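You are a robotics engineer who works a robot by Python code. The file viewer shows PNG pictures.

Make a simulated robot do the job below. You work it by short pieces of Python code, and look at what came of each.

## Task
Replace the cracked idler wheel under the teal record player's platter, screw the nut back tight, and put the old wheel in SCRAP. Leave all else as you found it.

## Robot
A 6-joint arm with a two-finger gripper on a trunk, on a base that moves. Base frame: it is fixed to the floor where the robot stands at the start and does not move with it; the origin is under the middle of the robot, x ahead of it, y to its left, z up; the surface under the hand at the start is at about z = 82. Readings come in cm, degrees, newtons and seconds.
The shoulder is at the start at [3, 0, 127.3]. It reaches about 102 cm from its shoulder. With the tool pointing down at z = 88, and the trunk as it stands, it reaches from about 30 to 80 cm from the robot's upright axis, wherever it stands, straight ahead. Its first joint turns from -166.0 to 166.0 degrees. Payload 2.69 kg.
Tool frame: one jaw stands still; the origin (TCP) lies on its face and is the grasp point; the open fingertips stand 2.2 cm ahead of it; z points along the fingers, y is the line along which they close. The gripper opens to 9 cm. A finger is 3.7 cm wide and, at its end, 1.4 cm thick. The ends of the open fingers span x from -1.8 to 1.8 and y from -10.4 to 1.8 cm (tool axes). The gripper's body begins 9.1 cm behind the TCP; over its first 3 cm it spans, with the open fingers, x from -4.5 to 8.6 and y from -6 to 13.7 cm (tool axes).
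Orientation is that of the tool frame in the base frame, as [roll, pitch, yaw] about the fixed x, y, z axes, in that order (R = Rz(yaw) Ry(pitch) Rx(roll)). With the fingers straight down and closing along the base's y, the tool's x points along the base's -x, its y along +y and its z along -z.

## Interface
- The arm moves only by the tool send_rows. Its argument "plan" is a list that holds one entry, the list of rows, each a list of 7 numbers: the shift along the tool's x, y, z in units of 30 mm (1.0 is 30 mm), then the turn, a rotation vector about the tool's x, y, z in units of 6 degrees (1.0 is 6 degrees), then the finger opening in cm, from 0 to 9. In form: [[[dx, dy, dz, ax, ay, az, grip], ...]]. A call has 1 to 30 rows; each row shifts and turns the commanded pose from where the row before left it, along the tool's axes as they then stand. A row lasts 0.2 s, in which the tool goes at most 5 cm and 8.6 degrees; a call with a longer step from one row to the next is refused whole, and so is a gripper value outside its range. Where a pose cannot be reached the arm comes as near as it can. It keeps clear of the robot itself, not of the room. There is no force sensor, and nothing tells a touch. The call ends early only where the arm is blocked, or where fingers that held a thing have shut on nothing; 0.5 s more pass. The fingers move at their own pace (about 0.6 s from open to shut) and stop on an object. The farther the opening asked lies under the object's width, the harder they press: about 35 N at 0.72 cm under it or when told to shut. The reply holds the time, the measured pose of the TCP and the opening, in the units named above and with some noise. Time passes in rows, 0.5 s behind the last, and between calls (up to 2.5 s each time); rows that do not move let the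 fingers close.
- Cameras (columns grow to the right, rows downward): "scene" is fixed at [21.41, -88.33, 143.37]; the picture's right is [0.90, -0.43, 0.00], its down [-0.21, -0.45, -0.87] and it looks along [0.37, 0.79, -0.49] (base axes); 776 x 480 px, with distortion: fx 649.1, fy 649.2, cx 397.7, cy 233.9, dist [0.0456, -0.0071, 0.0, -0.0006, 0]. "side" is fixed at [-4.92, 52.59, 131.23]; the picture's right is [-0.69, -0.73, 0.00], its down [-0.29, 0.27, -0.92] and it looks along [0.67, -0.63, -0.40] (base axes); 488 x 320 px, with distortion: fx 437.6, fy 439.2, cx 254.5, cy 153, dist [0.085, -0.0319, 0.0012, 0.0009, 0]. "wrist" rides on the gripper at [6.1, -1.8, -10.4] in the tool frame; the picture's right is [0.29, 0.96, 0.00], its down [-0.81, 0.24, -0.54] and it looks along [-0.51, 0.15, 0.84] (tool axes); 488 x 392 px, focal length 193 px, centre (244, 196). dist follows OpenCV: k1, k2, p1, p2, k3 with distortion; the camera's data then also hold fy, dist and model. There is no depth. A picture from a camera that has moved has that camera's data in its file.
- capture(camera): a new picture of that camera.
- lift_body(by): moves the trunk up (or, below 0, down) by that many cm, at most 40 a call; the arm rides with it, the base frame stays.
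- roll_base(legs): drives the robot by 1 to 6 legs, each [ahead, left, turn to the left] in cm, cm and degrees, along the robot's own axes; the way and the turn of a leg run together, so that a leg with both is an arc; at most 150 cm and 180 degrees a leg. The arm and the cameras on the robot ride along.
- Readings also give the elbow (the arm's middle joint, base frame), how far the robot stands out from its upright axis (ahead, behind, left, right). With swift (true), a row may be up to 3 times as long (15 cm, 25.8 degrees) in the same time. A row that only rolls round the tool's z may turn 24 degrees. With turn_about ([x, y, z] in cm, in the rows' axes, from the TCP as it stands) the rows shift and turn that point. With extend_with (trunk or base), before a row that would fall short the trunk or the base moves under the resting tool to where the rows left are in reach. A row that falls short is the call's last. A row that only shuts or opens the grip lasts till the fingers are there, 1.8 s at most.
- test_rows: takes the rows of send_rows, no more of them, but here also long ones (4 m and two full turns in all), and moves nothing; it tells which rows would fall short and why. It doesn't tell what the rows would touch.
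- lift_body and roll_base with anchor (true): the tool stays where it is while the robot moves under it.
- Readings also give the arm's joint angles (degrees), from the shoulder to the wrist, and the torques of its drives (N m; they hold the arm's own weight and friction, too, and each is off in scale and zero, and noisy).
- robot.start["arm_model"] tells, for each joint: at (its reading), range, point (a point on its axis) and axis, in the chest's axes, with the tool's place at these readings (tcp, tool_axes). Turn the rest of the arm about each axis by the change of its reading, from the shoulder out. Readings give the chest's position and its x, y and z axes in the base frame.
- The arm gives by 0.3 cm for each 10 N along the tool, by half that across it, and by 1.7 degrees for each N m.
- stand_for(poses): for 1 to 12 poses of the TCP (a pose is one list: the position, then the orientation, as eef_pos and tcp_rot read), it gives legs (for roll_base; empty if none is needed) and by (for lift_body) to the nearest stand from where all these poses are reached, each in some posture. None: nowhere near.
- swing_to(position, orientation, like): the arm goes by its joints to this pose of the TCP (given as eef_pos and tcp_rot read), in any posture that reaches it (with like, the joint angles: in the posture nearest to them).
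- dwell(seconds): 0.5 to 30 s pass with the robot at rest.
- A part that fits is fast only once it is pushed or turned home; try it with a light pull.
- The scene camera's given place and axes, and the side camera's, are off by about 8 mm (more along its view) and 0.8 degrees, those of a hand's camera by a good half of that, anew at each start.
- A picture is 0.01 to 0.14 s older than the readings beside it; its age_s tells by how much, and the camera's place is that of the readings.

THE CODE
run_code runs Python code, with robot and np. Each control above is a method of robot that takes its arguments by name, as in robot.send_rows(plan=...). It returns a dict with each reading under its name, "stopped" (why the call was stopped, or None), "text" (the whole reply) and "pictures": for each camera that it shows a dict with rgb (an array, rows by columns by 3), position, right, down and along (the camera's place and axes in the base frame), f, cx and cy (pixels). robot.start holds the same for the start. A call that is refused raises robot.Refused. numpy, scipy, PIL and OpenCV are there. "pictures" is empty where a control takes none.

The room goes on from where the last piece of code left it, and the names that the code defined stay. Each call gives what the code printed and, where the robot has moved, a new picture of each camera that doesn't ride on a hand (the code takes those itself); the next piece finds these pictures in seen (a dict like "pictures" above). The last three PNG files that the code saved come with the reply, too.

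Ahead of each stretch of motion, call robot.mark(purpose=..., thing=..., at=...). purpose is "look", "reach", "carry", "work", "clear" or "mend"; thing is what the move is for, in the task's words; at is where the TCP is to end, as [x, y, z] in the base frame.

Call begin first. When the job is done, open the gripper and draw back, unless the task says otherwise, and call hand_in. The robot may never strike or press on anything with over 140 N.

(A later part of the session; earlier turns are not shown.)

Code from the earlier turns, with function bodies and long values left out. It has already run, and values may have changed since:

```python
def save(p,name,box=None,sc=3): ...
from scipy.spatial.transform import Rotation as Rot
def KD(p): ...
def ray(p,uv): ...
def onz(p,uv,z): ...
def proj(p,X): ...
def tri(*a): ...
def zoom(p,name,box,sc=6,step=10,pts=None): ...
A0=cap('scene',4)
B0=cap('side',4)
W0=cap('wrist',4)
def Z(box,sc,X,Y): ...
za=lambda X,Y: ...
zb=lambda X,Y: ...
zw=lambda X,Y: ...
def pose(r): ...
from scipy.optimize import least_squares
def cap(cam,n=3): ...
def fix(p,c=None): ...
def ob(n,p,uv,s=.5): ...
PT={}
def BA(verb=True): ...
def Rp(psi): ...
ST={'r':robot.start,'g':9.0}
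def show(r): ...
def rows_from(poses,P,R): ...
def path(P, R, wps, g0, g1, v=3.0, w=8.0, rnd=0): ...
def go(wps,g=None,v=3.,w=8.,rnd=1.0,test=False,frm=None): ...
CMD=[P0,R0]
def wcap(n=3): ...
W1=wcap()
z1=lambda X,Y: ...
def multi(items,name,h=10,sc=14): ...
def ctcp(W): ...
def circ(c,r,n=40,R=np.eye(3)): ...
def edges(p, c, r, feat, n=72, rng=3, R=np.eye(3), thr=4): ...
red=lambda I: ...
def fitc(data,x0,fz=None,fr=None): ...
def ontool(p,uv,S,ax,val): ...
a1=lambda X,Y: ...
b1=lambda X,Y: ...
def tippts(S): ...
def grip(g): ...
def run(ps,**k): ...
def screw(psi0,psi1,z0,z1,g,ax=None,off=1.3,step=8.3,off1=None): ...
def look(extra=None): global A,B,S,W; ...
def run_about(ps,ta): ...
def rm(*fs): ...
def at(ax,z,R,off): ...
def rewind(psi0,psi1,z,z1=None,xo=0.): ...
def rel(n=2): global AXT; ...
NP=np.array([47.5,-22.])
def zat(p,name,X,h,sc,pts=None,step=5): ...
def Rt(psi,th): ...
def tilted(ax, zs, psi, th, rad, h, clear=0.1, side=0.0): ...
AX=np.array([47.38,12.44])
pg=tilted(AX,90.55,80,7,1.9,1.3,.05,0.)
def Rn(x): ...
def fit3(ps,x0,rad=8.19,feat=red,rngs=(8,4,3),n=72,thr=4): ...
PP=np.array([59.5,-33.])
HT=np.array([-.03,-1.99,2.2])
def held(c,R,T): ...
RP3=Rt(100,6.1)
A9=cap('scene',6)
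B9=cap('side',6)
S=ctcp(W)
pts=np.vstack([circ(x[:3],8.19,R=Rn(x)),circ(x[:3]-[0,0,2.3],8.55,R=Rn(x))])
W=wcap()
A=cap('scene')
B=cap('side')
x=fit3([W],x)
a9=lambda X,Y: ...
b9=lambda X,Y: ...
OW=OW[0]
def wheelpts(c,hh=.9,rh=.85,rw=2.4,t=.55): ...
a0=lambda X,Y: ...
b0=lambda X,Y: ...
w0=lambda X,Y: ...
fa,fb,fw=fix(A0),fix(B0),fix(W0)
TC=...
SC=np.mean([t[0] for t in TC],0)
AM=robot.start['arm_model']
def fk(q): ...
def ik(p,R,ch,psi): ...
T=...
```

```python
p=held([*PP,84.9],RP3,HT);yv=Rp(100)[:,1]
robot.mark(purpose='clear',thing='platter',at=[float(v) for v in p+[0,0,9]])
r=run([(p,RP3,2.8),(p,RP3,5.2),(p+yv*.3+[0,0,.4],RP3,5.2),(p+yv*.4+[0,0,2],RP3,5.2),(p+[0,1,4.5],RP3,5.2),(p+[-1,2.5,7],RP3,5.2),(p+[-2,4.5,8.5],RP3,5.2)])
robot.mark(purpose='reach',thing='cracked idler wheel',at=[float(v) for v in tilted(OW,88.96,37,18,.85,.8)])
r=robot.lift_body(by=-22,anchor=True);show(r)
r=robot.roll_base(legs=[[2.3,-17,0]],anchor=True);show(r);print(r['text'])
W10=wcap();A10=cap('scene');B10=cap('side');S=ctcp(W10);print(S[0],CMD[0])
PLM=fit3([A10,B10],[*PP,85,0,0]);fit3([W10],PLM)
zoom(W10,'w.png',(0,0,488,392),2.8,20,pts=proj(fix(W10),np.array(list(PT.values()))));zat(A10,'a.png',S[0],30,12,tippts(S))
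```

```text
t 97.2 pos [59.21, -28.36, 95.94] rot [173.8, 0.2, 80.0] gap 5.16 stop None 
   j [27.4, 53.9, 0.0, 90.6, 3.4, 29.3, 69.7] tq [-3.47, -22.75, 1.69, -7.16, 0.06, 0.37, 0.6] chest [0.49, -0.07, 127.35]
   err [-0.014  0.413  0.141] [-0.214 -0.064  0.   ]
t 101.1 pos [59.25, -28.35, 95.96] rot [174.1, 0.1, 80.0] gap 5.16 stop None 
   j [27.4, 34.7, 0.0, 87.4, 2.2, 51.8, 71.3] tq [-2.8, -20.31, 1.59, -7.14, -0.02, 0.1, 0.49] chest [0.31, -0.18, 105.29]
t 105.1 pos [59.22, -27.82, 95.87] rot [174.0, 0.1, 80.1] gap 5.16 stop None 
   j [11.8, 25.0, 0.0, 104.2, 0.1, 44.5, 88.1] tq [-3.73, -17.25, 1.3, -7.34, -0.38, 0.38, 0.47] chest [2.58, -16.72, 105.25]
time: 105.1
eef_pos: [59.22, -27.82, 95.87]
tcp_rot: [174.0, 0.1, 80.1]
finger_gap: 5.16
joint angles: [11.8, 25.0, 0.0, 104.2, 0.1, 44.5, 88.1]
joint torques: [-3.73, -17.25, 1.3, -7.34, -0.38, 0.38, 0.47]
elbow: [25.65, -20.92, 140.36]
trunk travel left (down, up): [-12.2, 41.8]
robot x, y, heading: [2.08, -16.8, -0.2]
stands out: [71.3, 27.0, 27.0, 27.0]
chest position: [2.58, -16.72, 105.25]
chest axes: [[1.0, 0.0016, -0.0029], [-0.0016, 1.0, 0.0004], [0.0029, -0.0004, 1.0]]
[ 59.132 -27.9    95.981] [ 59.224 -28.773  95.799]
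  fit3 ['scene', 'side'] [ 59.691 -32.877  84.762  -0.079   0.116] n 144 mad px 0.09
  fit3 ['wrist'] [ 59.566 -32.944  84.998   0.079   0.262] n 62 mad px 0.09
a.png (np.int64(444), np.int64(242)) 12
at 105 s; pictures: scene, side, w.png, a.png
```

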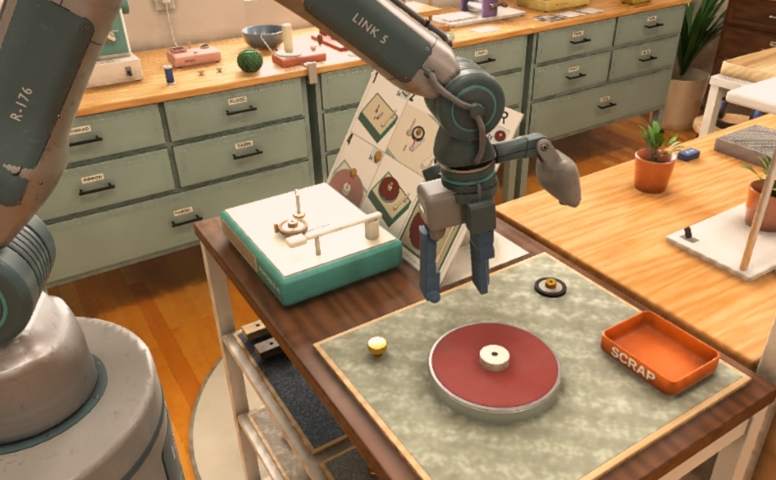

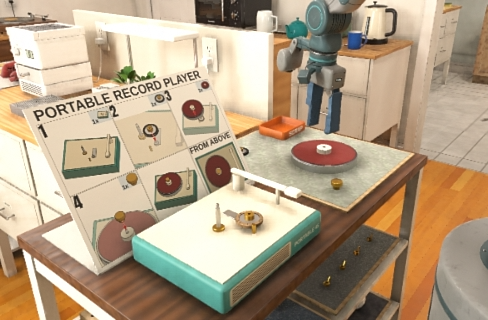

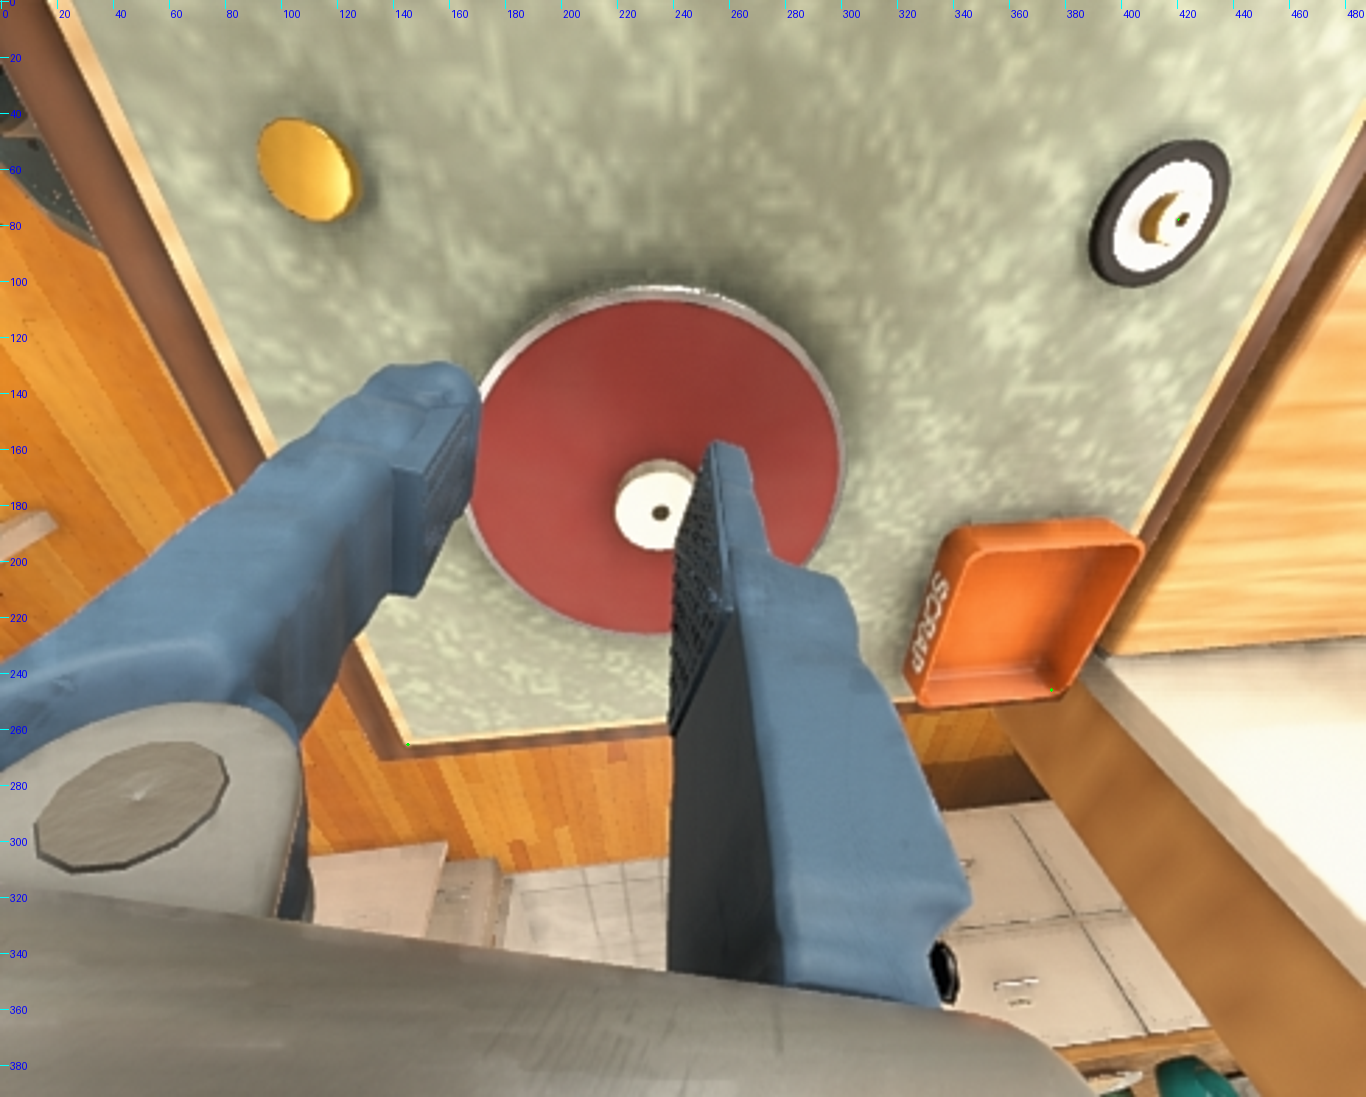

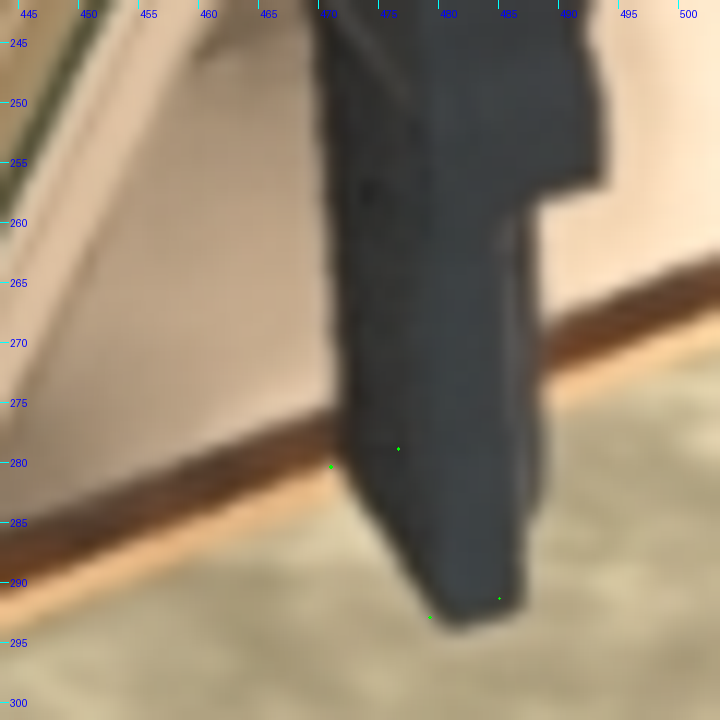

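```python
CMD[:]=[(S[0]+pose(ST['r'])[0])/2,Rot.from_matrix([S[1],pose(ST['r'])[1]]).mean().as_matrix()]
PSW=35;TH=18;RW=Rt(PSW,TH);yv=Rp(PSW)[:,1]
pw=tilted(OW,88.96,PSW,TH,.85,.8,.05)
wps=[((52,-12,98.5),Rt(72,11)),(pw+yv*.45+[0,-1.5,7],RW),(pw+yv*.45+[0,0,3],RW,1.8)]
go(wps,g=3.2,test=True)
r=go(wps,g=3.2)
W11=wcap(4);A11=cap('scene');B11=cap('side');S11=ctcp(W11);print(S11[0],CMD[0])
PIN=np.array([42.2,8.68,89.33]);SPT=np.array([47.37,12.48,92.91]);COL=np.array([47.35,12.46,88.05])
zoom(W11,'w.png',(0,0,488,392),2.8,20,pts=proj(fix(W11),np.array(list(PT.values()))));zoom(W11,'w2.png',(170,70,320,200),8,10,pts=proj(fix(W11),np.vstack([wheelpts(OW),PIN,SPT,circ(COL,1.05)])));zat(B11,'b.png',OW+[0,0,2],35,13,tippts(S11))
```

```text
16 every row is in reach
t 109.4 pos [45.32, 8.22, 93.76] rot [162.1, 0.2, 144.8] gap 3.24 stop None 
   j [-27.8, 14.5, 0.0, 127.5, 20.5, 23.1, 45.3] tq [-2.42, -11.85, 2.18, -6.07, -0.11, 0.26, 0.48] chest [2.48, -16.63, 105.14]
   err [ 0.045  0.112 -0.342] [-0.197 -0.106 -0.2  ]
[45.218  8.216 93.839] [45.275  8.108 94.102]
b.png (np.int64(213), np.int64(168)) 13
at 109 s; pictures: scene, side, w.png, w2.png, b.png
```

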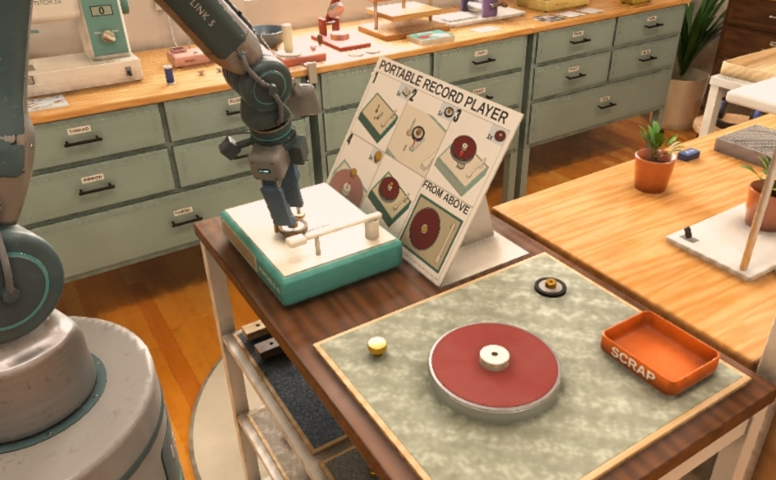

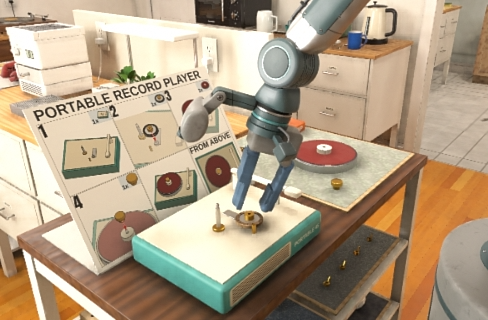

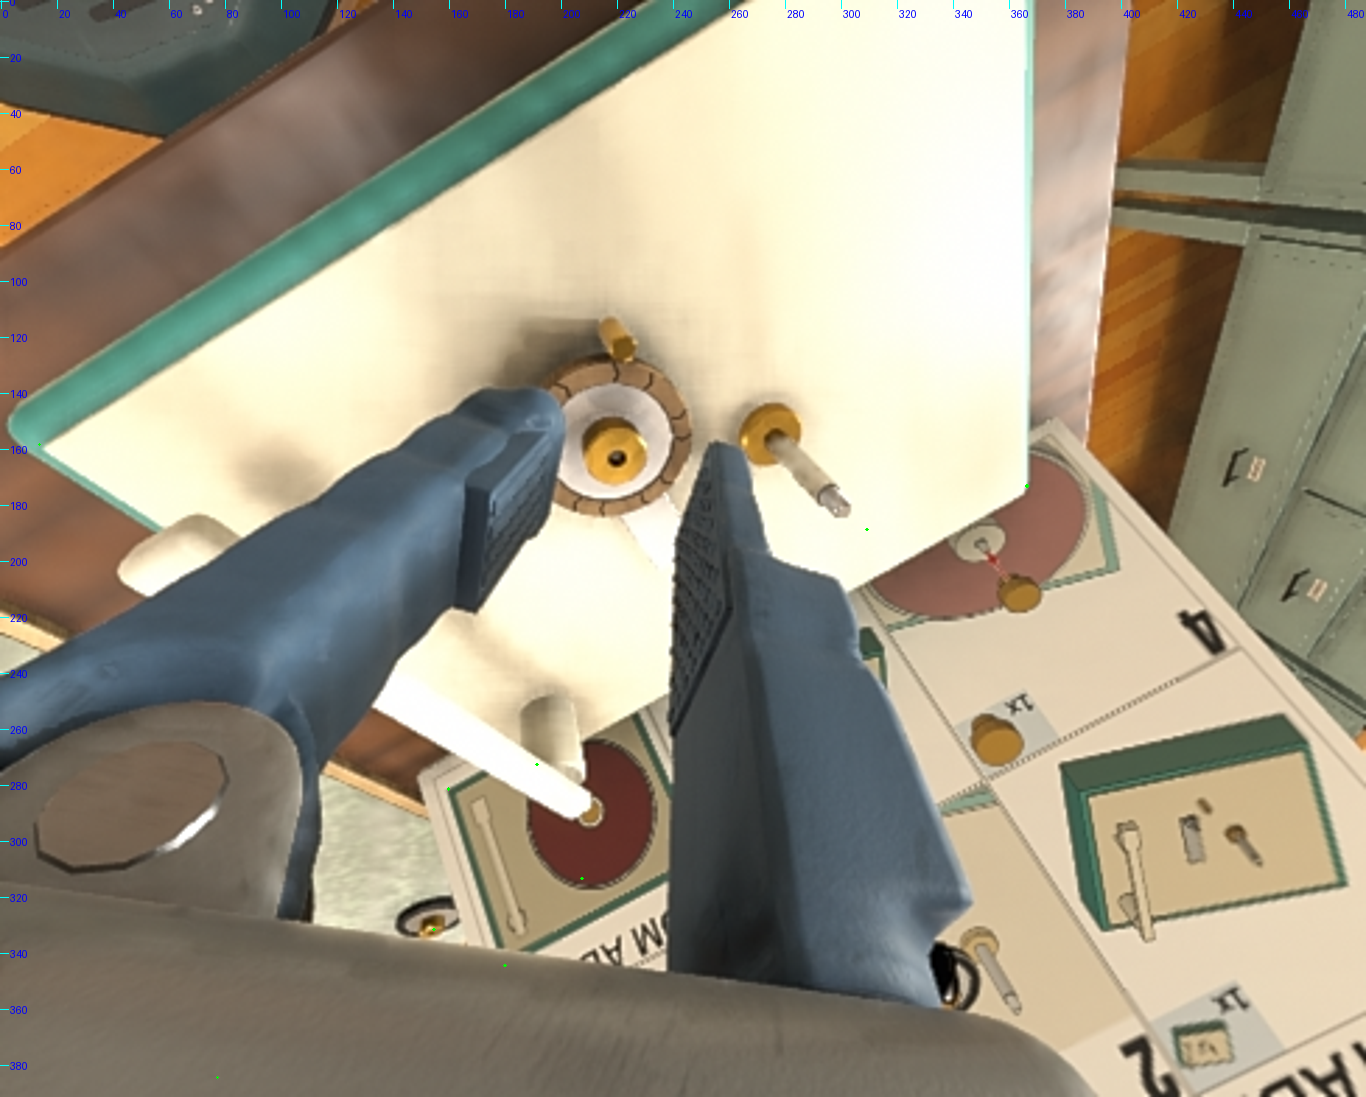

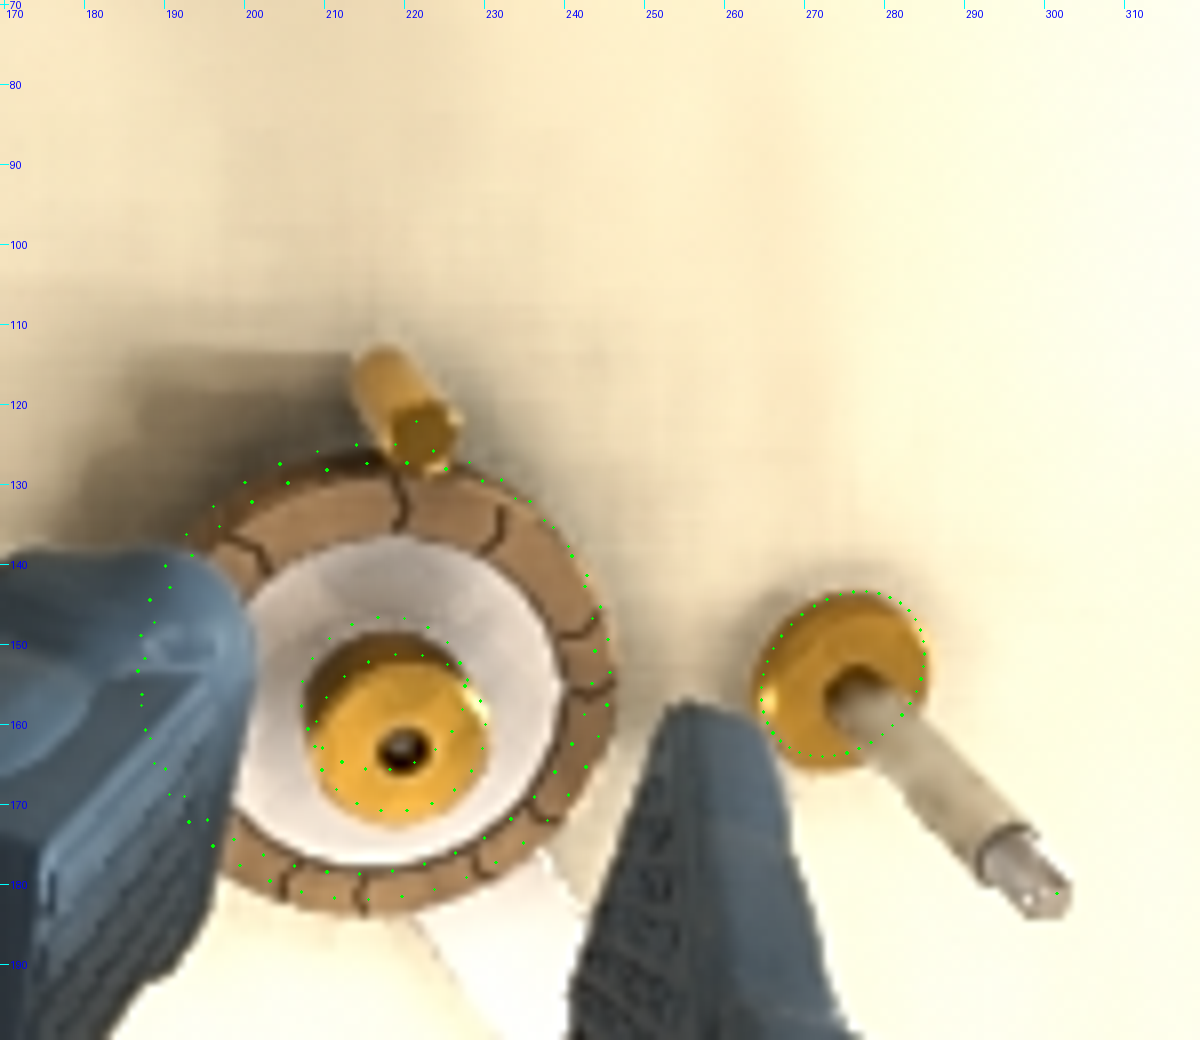

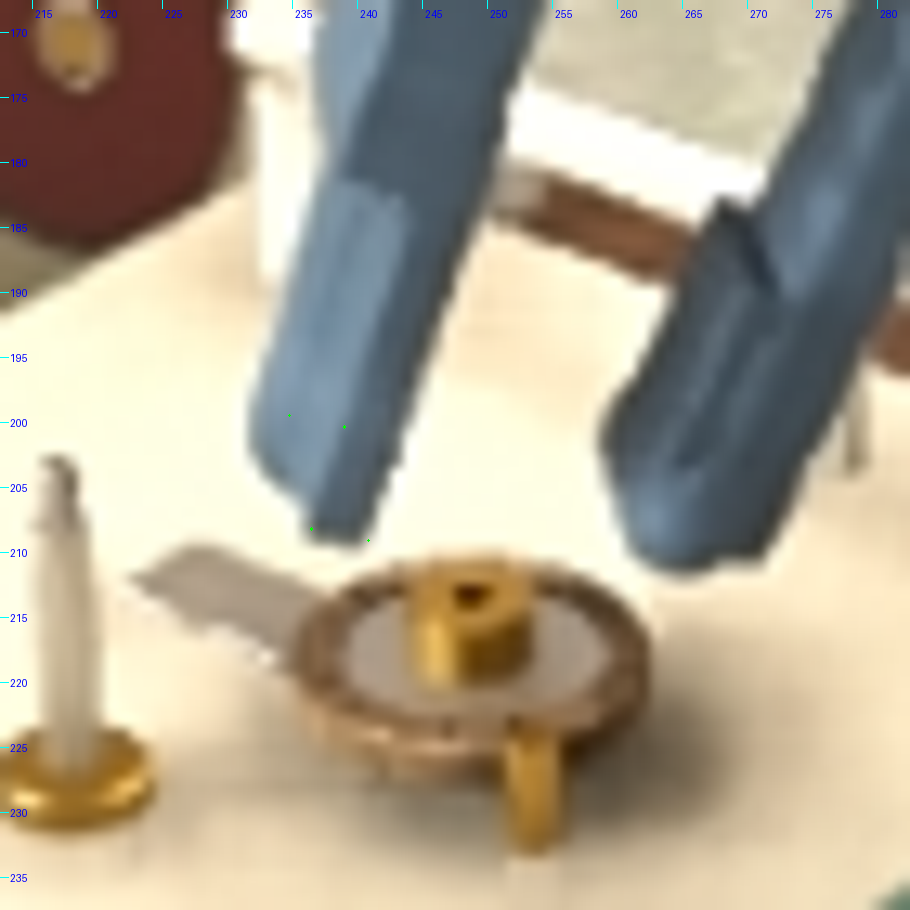

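```python
b11=lambda X,Y:Z((213,168),13,X,Y)
print('centre',ontool(B11,b11(691,516),S11,0,1.8),'bottom',ontool(B11,b11(682,575),S11,0,1.8),'corner',ontool(B11,b11(768,560),S11,0,1.6),'fixed',ontool(B11,b11(365,548),S11,0,1.5))
def jaw(S,yc,zc,r=.95,xs=(1.8,-1.8)):
    t=np.linspace(0,2*np.pi,24,endpoint=False);return np.vstack([S[0]+np.stack([0*t+x,yc+r*np.cos(t),zc+r*np.sin(t)],1)@S[1].T for x in xs])
def bright(p,g=.55):
    q=dict(p);q['rgb']=255*(p['rgb']/255)**g;return q
zat(bright(B11),'b.png',OW+[0,0,2],30,16,np.vstack([tippts(S11),jaw(S11,-4.2,.55)]))
zoom(bright(W11),'w.png',(140,120,280,230),8,10,proj(fix(W11),np.vstack([tippts(S11),jaw(S11,-4.2,.55)])))
S10=ctcp(W10);zat(bright(A10,.45),'a.png',S10[0]+S10[1]@[0,-3,-1],42,12,np.vstack([tippts(S10),jaw(S10,-6.15,.62)]))
```

```text
centre [ 1.8   -4.039  0.7  ] bottom [ 1.8   -4.207  1.595] corner [ 1.6   -5.354  1.219] fixed [1.5   0.016 2.319]
b.png (np.int64(218), np.int64(173)) 16
a.png (np.int64(409), np.int64(230)) 12
at 109 s; pictures: b.png, w.png, a.png
```

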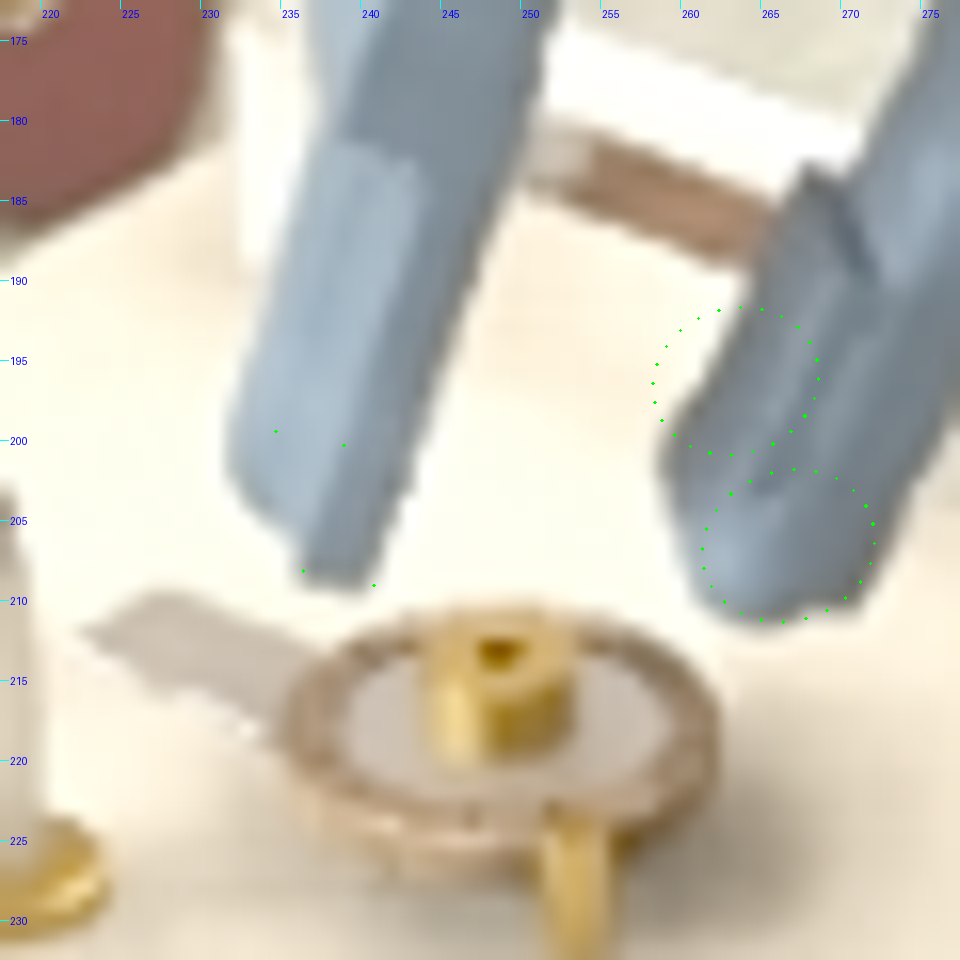

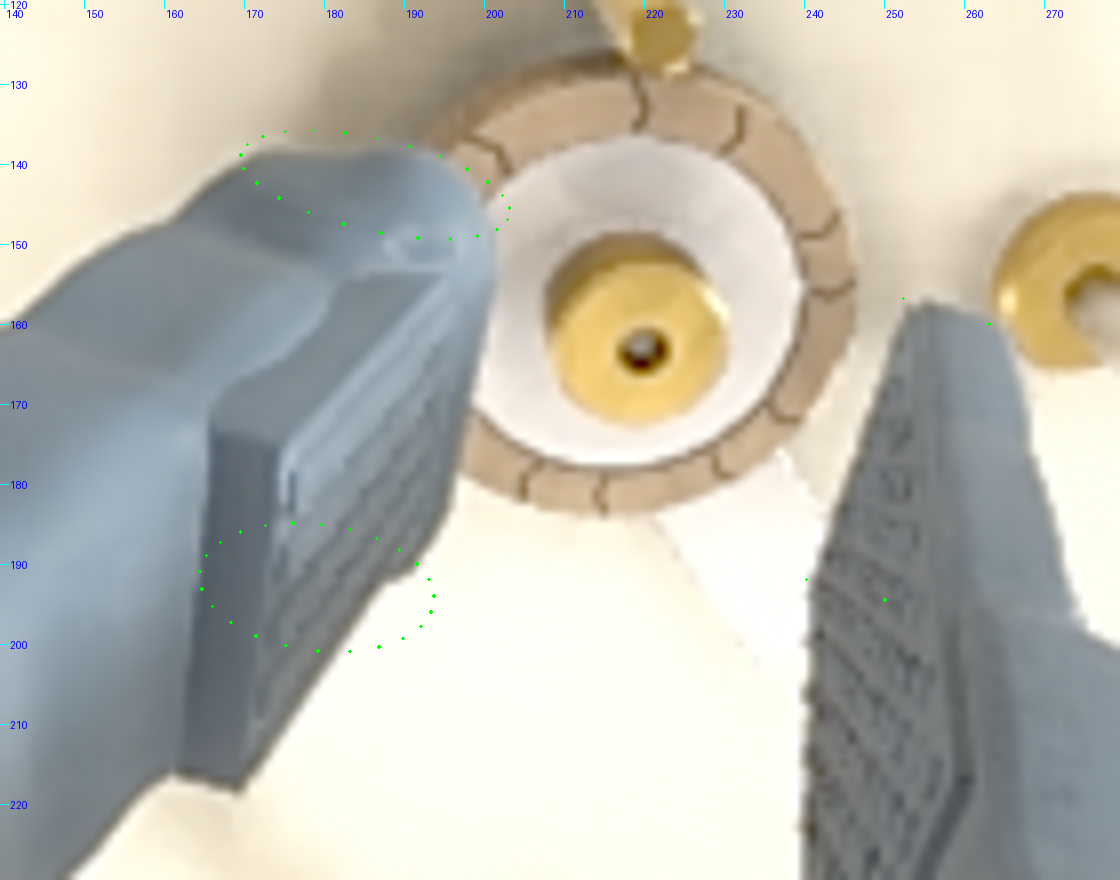

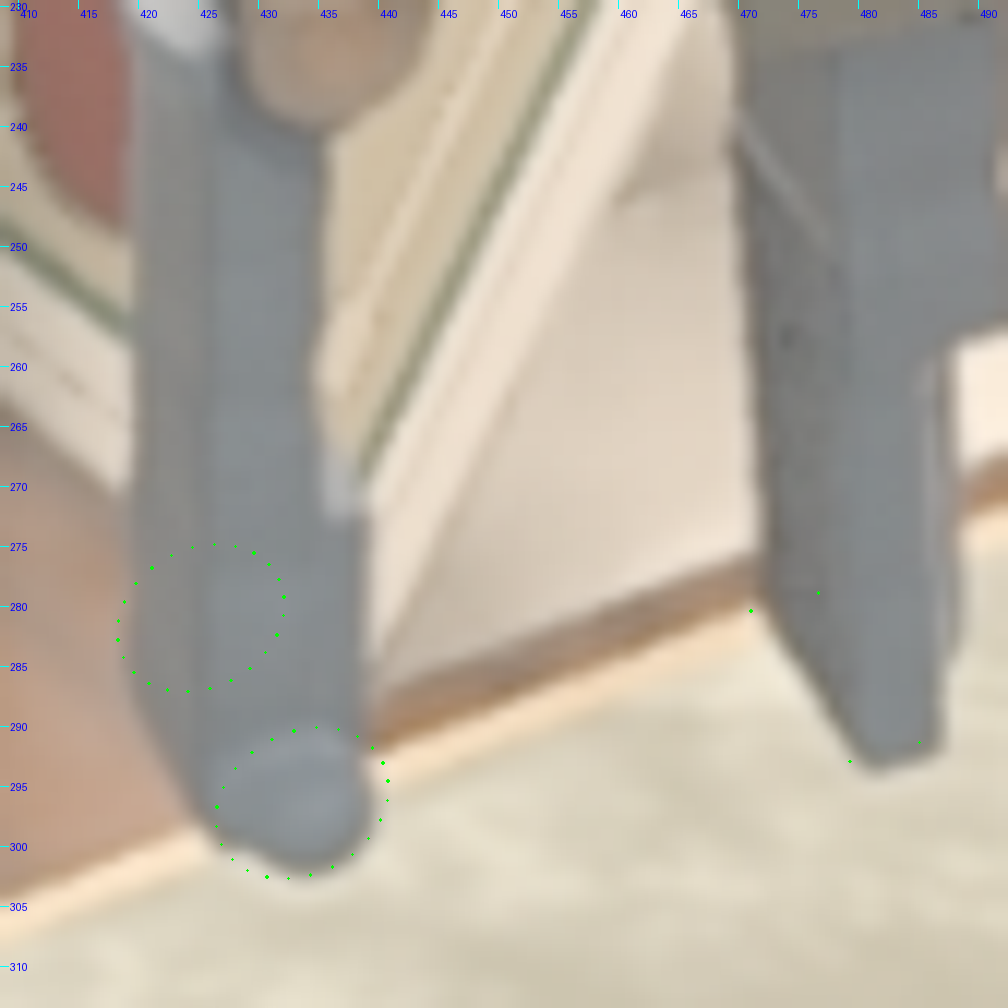

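```python
LM=dict(hub=OW.astype(float),pin=PIN,spt=SPT,col=np.array([47.35,12.46,88.06]),dFR=PT['dFR'],dBL=PT['dBL'],card=PT['card'])
def loc(W,obs,verb=True):
    def mk(x):
        q=dict(W);Q=Rot.from_rotvec(np.radians(x[3:])).as_matrix();q['position']=W['position']+x[:3]
        for k in('right','down','along'):q[k]=Q@W[k]
        return q
    def f(x):
        q=fix(mk(x));return np.concatenate([(proj(q,LM[n])[0]-uv)/.5 for n,uv in obs.items()]+[x[:3]/.12,x[3:]/.12])
    S=least_squares(f,np.zeros(6),loss='soft_l1')
    if verb:print('loc',S.x,'res',(S.fun[:-6]*.5).round(1))
    return mk(S.x)
w11=lambda X,Y:Z((170,70),8,X,Y)
W11c=loc(W11,dict(hub=w11(403,751),pin=w11(424,434),spt=w11(1048,898),col=w11(853,693),dFR=Z((0,0),2.8,39,448),dBL=Z((0,0),2.8,1027,492)))
S=ctcp(W11c);print(S[0],onz(fix(W11c),w11(403,751),89.76))
lum=lambda I:I.mean(-1)
blue=lambda I:I[...,2]
yel=lambda I:(I[...,0]-I[...,2])
print('tire inner',fitc([(W11c,edges(W11c,OW-[0,0,.8],1.85,blue,thr=15))],[*OW[:2],88.96,1.85],fz=88.96))
print('tire outer',fitc([(W11c,edges(W11c,OW-[0,0,.9],2.45,lambda I:-blue(I),thr=15))],[*OW[:2],88.96,1.85],fz=88.86))
OWX=onz(fix(W11c),w11(403,751),89.76)
CMD[0]=S[0].copy()
TH=12;RW=Rt(PSW,TH);pw=tilted(OWX,88.96,PSW,TH,.85,.8,0.)
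r=go([(pw+yv*.3+[0,0,.55],RW,.9)],g=2.4,w=3)
W12=wcap(4);A12=cap('scene');B12=cap('side');S12=ctcp(W12);print(S12[0],CMD[0])
zoom(W12,'w2.png',(170,70,330,220),7,10,pts=proj(fix(W12),np.vstack([wheelpts(OW),PIN,SPT,circ(COL,1.05)])));zat(bright(B12),'b.png',OW+[0,0,1],30,15,tippts(S12))
```

```text
loc [-0.075  0.011 -0.081 -0.011  0.056  0.172] res [ 0.1 -0.4 -0.5  0.2  1.4  1.3 -0.9 -0.5  0.1  0.1  0.  -0.8]
[45.133  8.248 93.751] [44.81   7.383 89.76 ]
circle [44.782  7.392 88.96   1.813] n 62 mad 0.009
tire inner [44.782  7.392 88.96   1.813]
circle [44.745  7.359 88.86   2.554] n 46 mad 0.029
tire outer [44.745  7.359 88.86   2.554]
t 110.5 pos [45.62, 7.95, 91.93] rot [168.0, 0.1, 145.0] gap 2.44 stop None 
   j [-28.8, 18.3, 0.0, 124.2, 11.2, 27.0, 54.5] tq [-3.18, -14.38, 1.55, -5.68, -0.14, 0.33, 0.66] chest [2.5, -16.63, 105.14]
   err [ 0.316 -0.139  0.268] [-0.057 -0.082  0.   ]
[45.483  7.967 91.923] [45.304  8.089 91.662]
b.png (np.int64(218), np.int64(178)) 15
at 111 s; pictures: scene, side, w2.png, b.png
```

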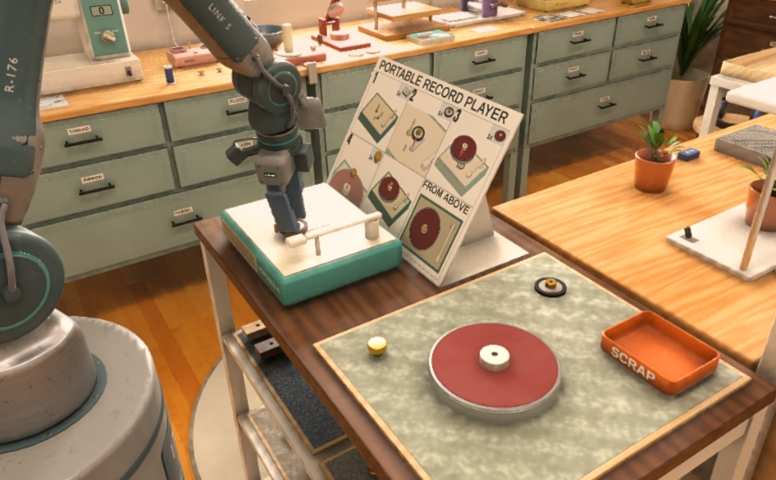

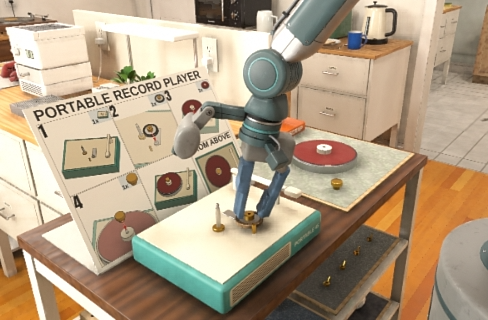

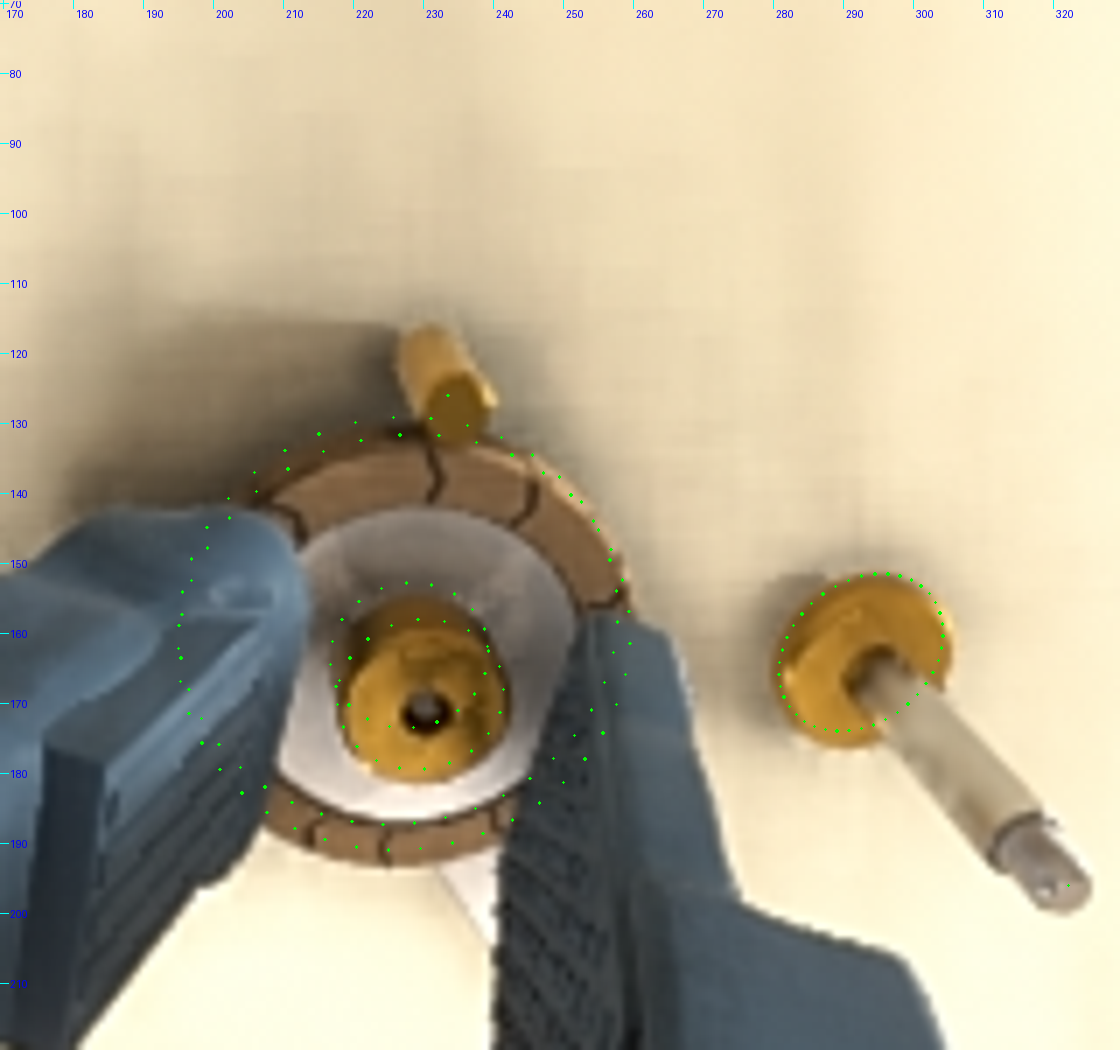

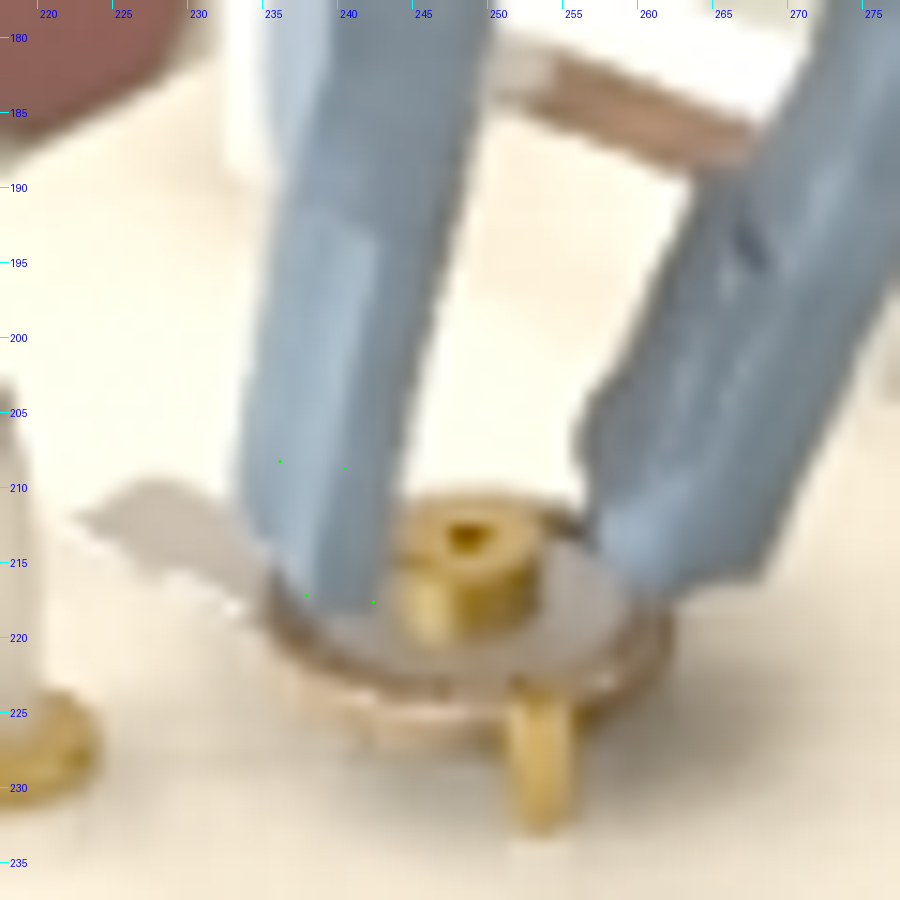

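```python
w12=lambda X,Y:Z((170,70),7,X,Y)
W12c=loc(W12,dict(hub=w12(426,712),pin=w12(459,407),spt=w12(1064,890),col=w12(872,672)))
S=ctcp(W12c);print(S[0],onz(fix(W12c),w12(426,712),89.76))
x=fitc([(W12c,edges(W12c,OW-[0,0,.8],1.81,blue,thr=12))],[*OW[:2],88.96,1.81],fz=88.96)
OWX=np.array([44.79,7.39,89.76])
CMD[0]=S[0].copy()
TH=15;RW=Rt(PSW,TH);pw=tilted(OWX,88.96,PSW,TH,.85,.8,-.03)
r=run([(pw+yv*.22+[0,0,.45],Rt(PSW,13.5),2.4),(pw+yv*.12+[0,0,.15],RW,2.4),(pw+yv*.03,RW,2.4),(pw+yv*.03,RW,0.)])
W13=wcap(4);A13=cap('scene');B13=cap('side');S13=ctcp(W13);print(S13[0],CMD[0])
zoom(W13,'w2.png',(170,70,345,220),7,10,pts=proj(fix(W13),np.vstack([PIN,SPT,circ(COL,1.05)])));zat(bright(B13),'b.png',OW+[0,0,1],30,15,tippts(S13))
```

```text
loc [-0.145 -0.022  0.037 -0.013  0.034  0.016] res [ 0.3 -0.7 -0.5  0.3  0.8  0.6 -1.1 -1.1]
[45.331  7.946 91.955] [44.826  7.359 89.76 ]
circle [44.798  7.349 88.96   1.833] n 54 mad 0.01
t 112.1 pos [45.29, 7.78, 91.23] rot [165.3, 0.2, 144.9] gap 1.52 stop None 
   j [-28.0, 18.0, 0.0, 126.8, 16.9, 22.6, 48.3] tq [-4.2, -12.49, 1.7, -4.23, 0.23, 0.43, 0.57] chest [2.47, -16.66, 105.14]
   err [ 0.194 -0.047  0.175] [-0.36   0.009 -0.101]
[45.367  7.718 91.315] [45.096  7.827 91.055]
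b.png (np.int64(218), np.int64(178)) 15
at 112 s; pictures: scene, side, w2.png, b.png
```

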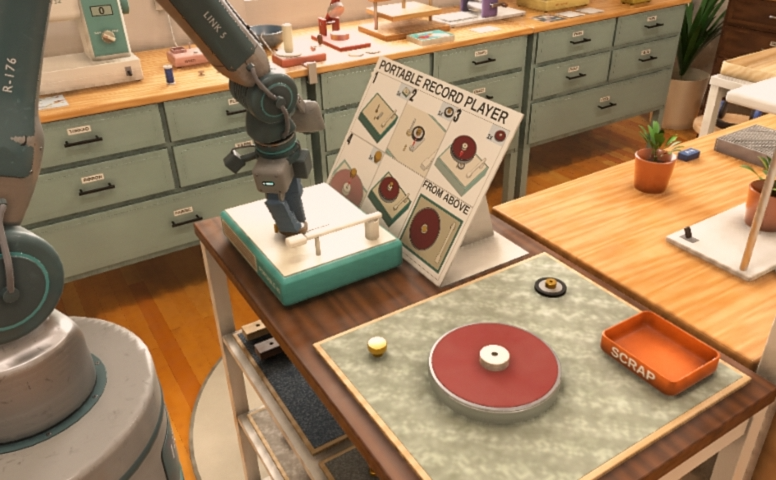

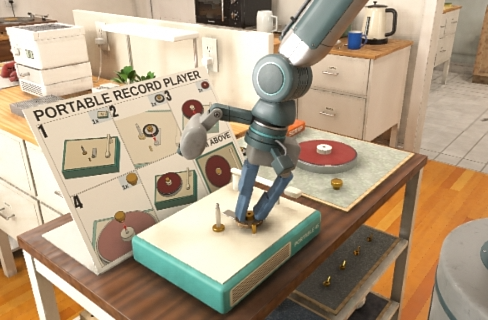

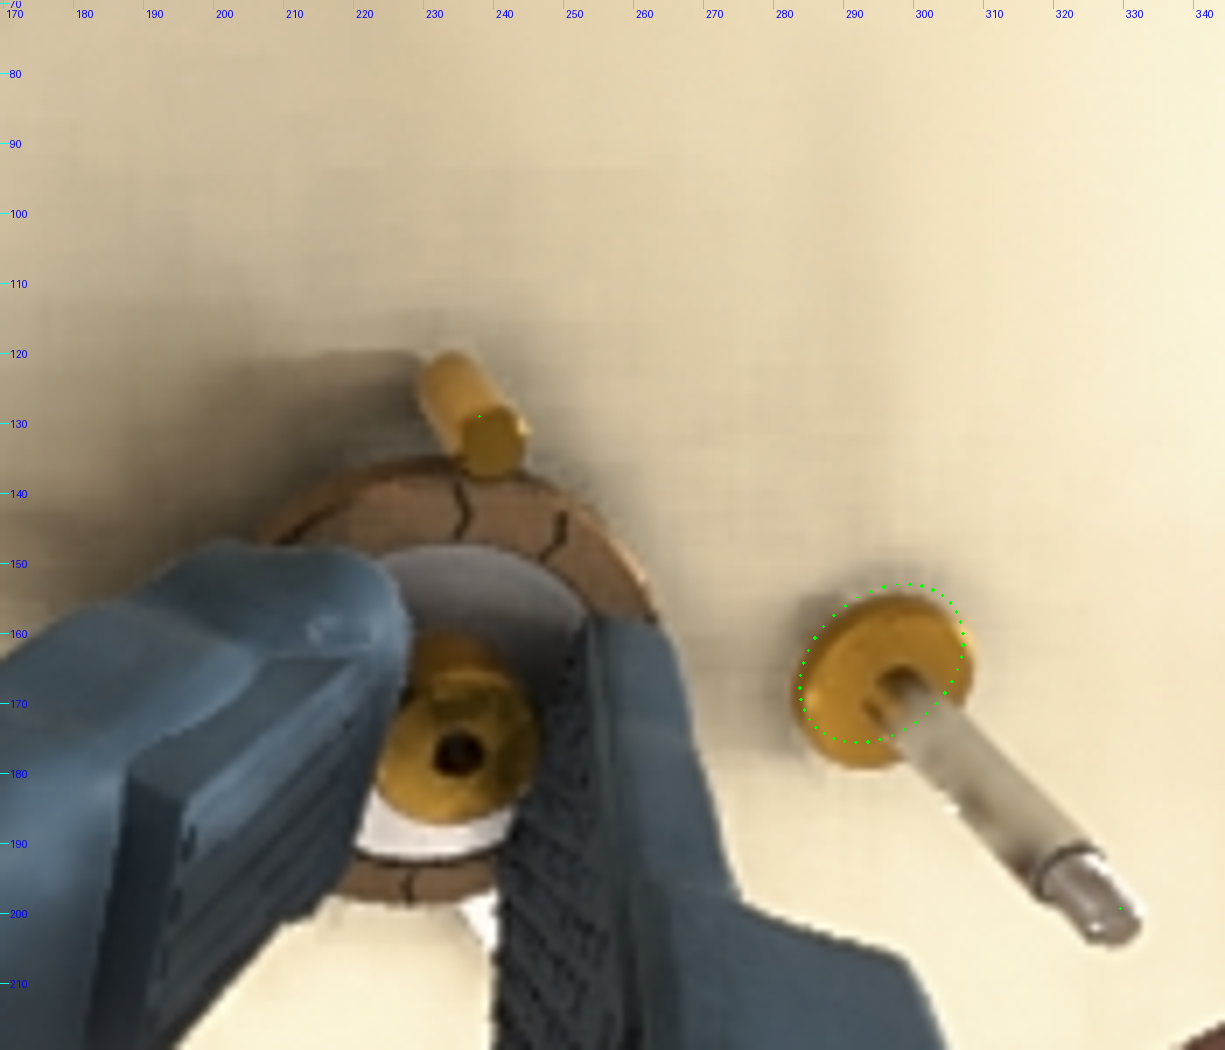

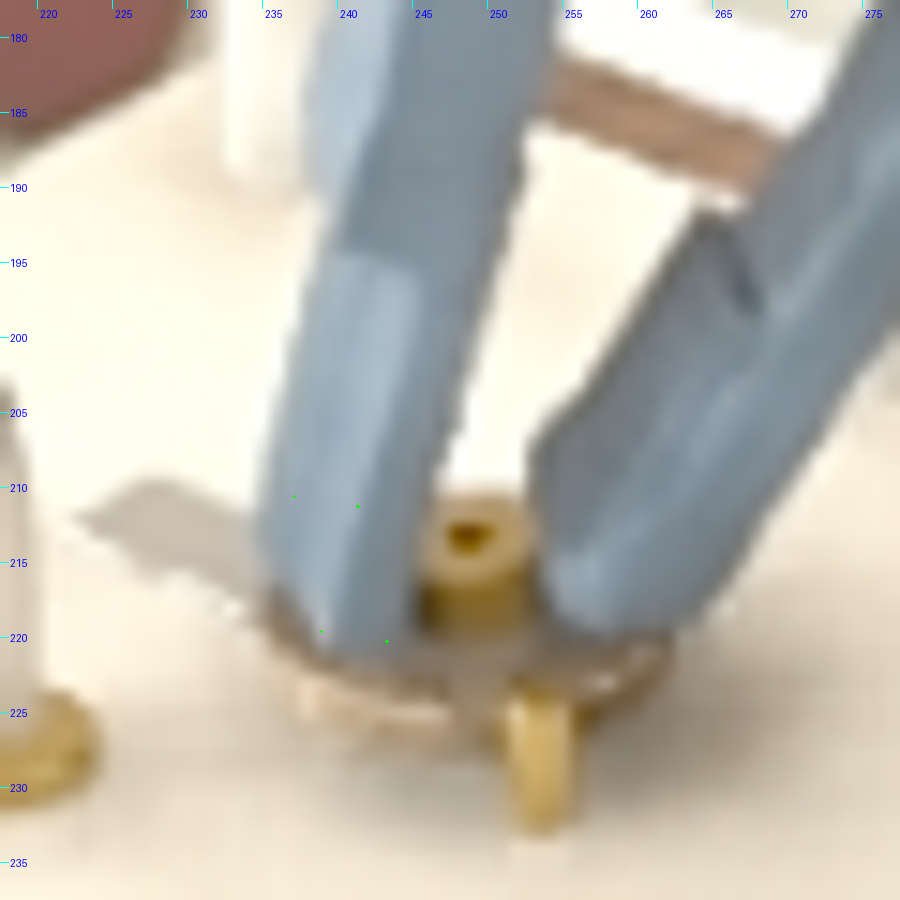

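```python
W13c=loc(W13,dict(hub=w12(458,754),pin=w12(494,442),spt=w12(1112,923),col=w12(893,692)));print(ctcp(W13c)[0])
robot.mark(purpose='carry',thing='cracked idler wheel',at=[float(v) for v in tilted(SC,83.4,140,15,.85,.8)])
r=run([(pw+yv*.03+[0,0,dz],RW,0.) for dz in(.25,.5,.8,1.1)])
W14=wcap(4);B14=cap('side');S14=ctcp(W14);print(S14[0],CMD[0])
zoom(W14,'w2.png',(170,70,345,220),7,10,pts=proj(fix(W14),np.vstack([PIN,SPT,circ(COL,1.05)])));zat(bright(B14),'b.png',OW+[0,0,1],30,15,tippts(S14))
```

```text
loc [-0.281 -0.012  0.039 -0.009  0.032  0.02 ] res [ 0.3 -1.  -0.6  0.4  1.1  0.7 -1.1 -1. ]
[45.08   7.707 91.35 ]
t 113.3 pos [45.28, 7.72, 92.2] rot [165.3, 0.3, 144.8] gap 1.52 stop None 
   j [-28.1, 16.9, 0.0, 126.4, 15.8, 24.1, 49.5] tq [-3.6, -13.98, 1.18, -6.1, 0.09, 0.19, 0.49] chest [2.49, -16.63, 105.14]
   err [ 0.184 -0.107  0.045] [-0.418 -0.073 -0.201]
[45.408  7.803 92.228] [45.096  7.827 92.155]
b.png (np.int64(218), np.int64(178)) 15
at 113 s; pictures: scene, side, w2.png, b.png
```

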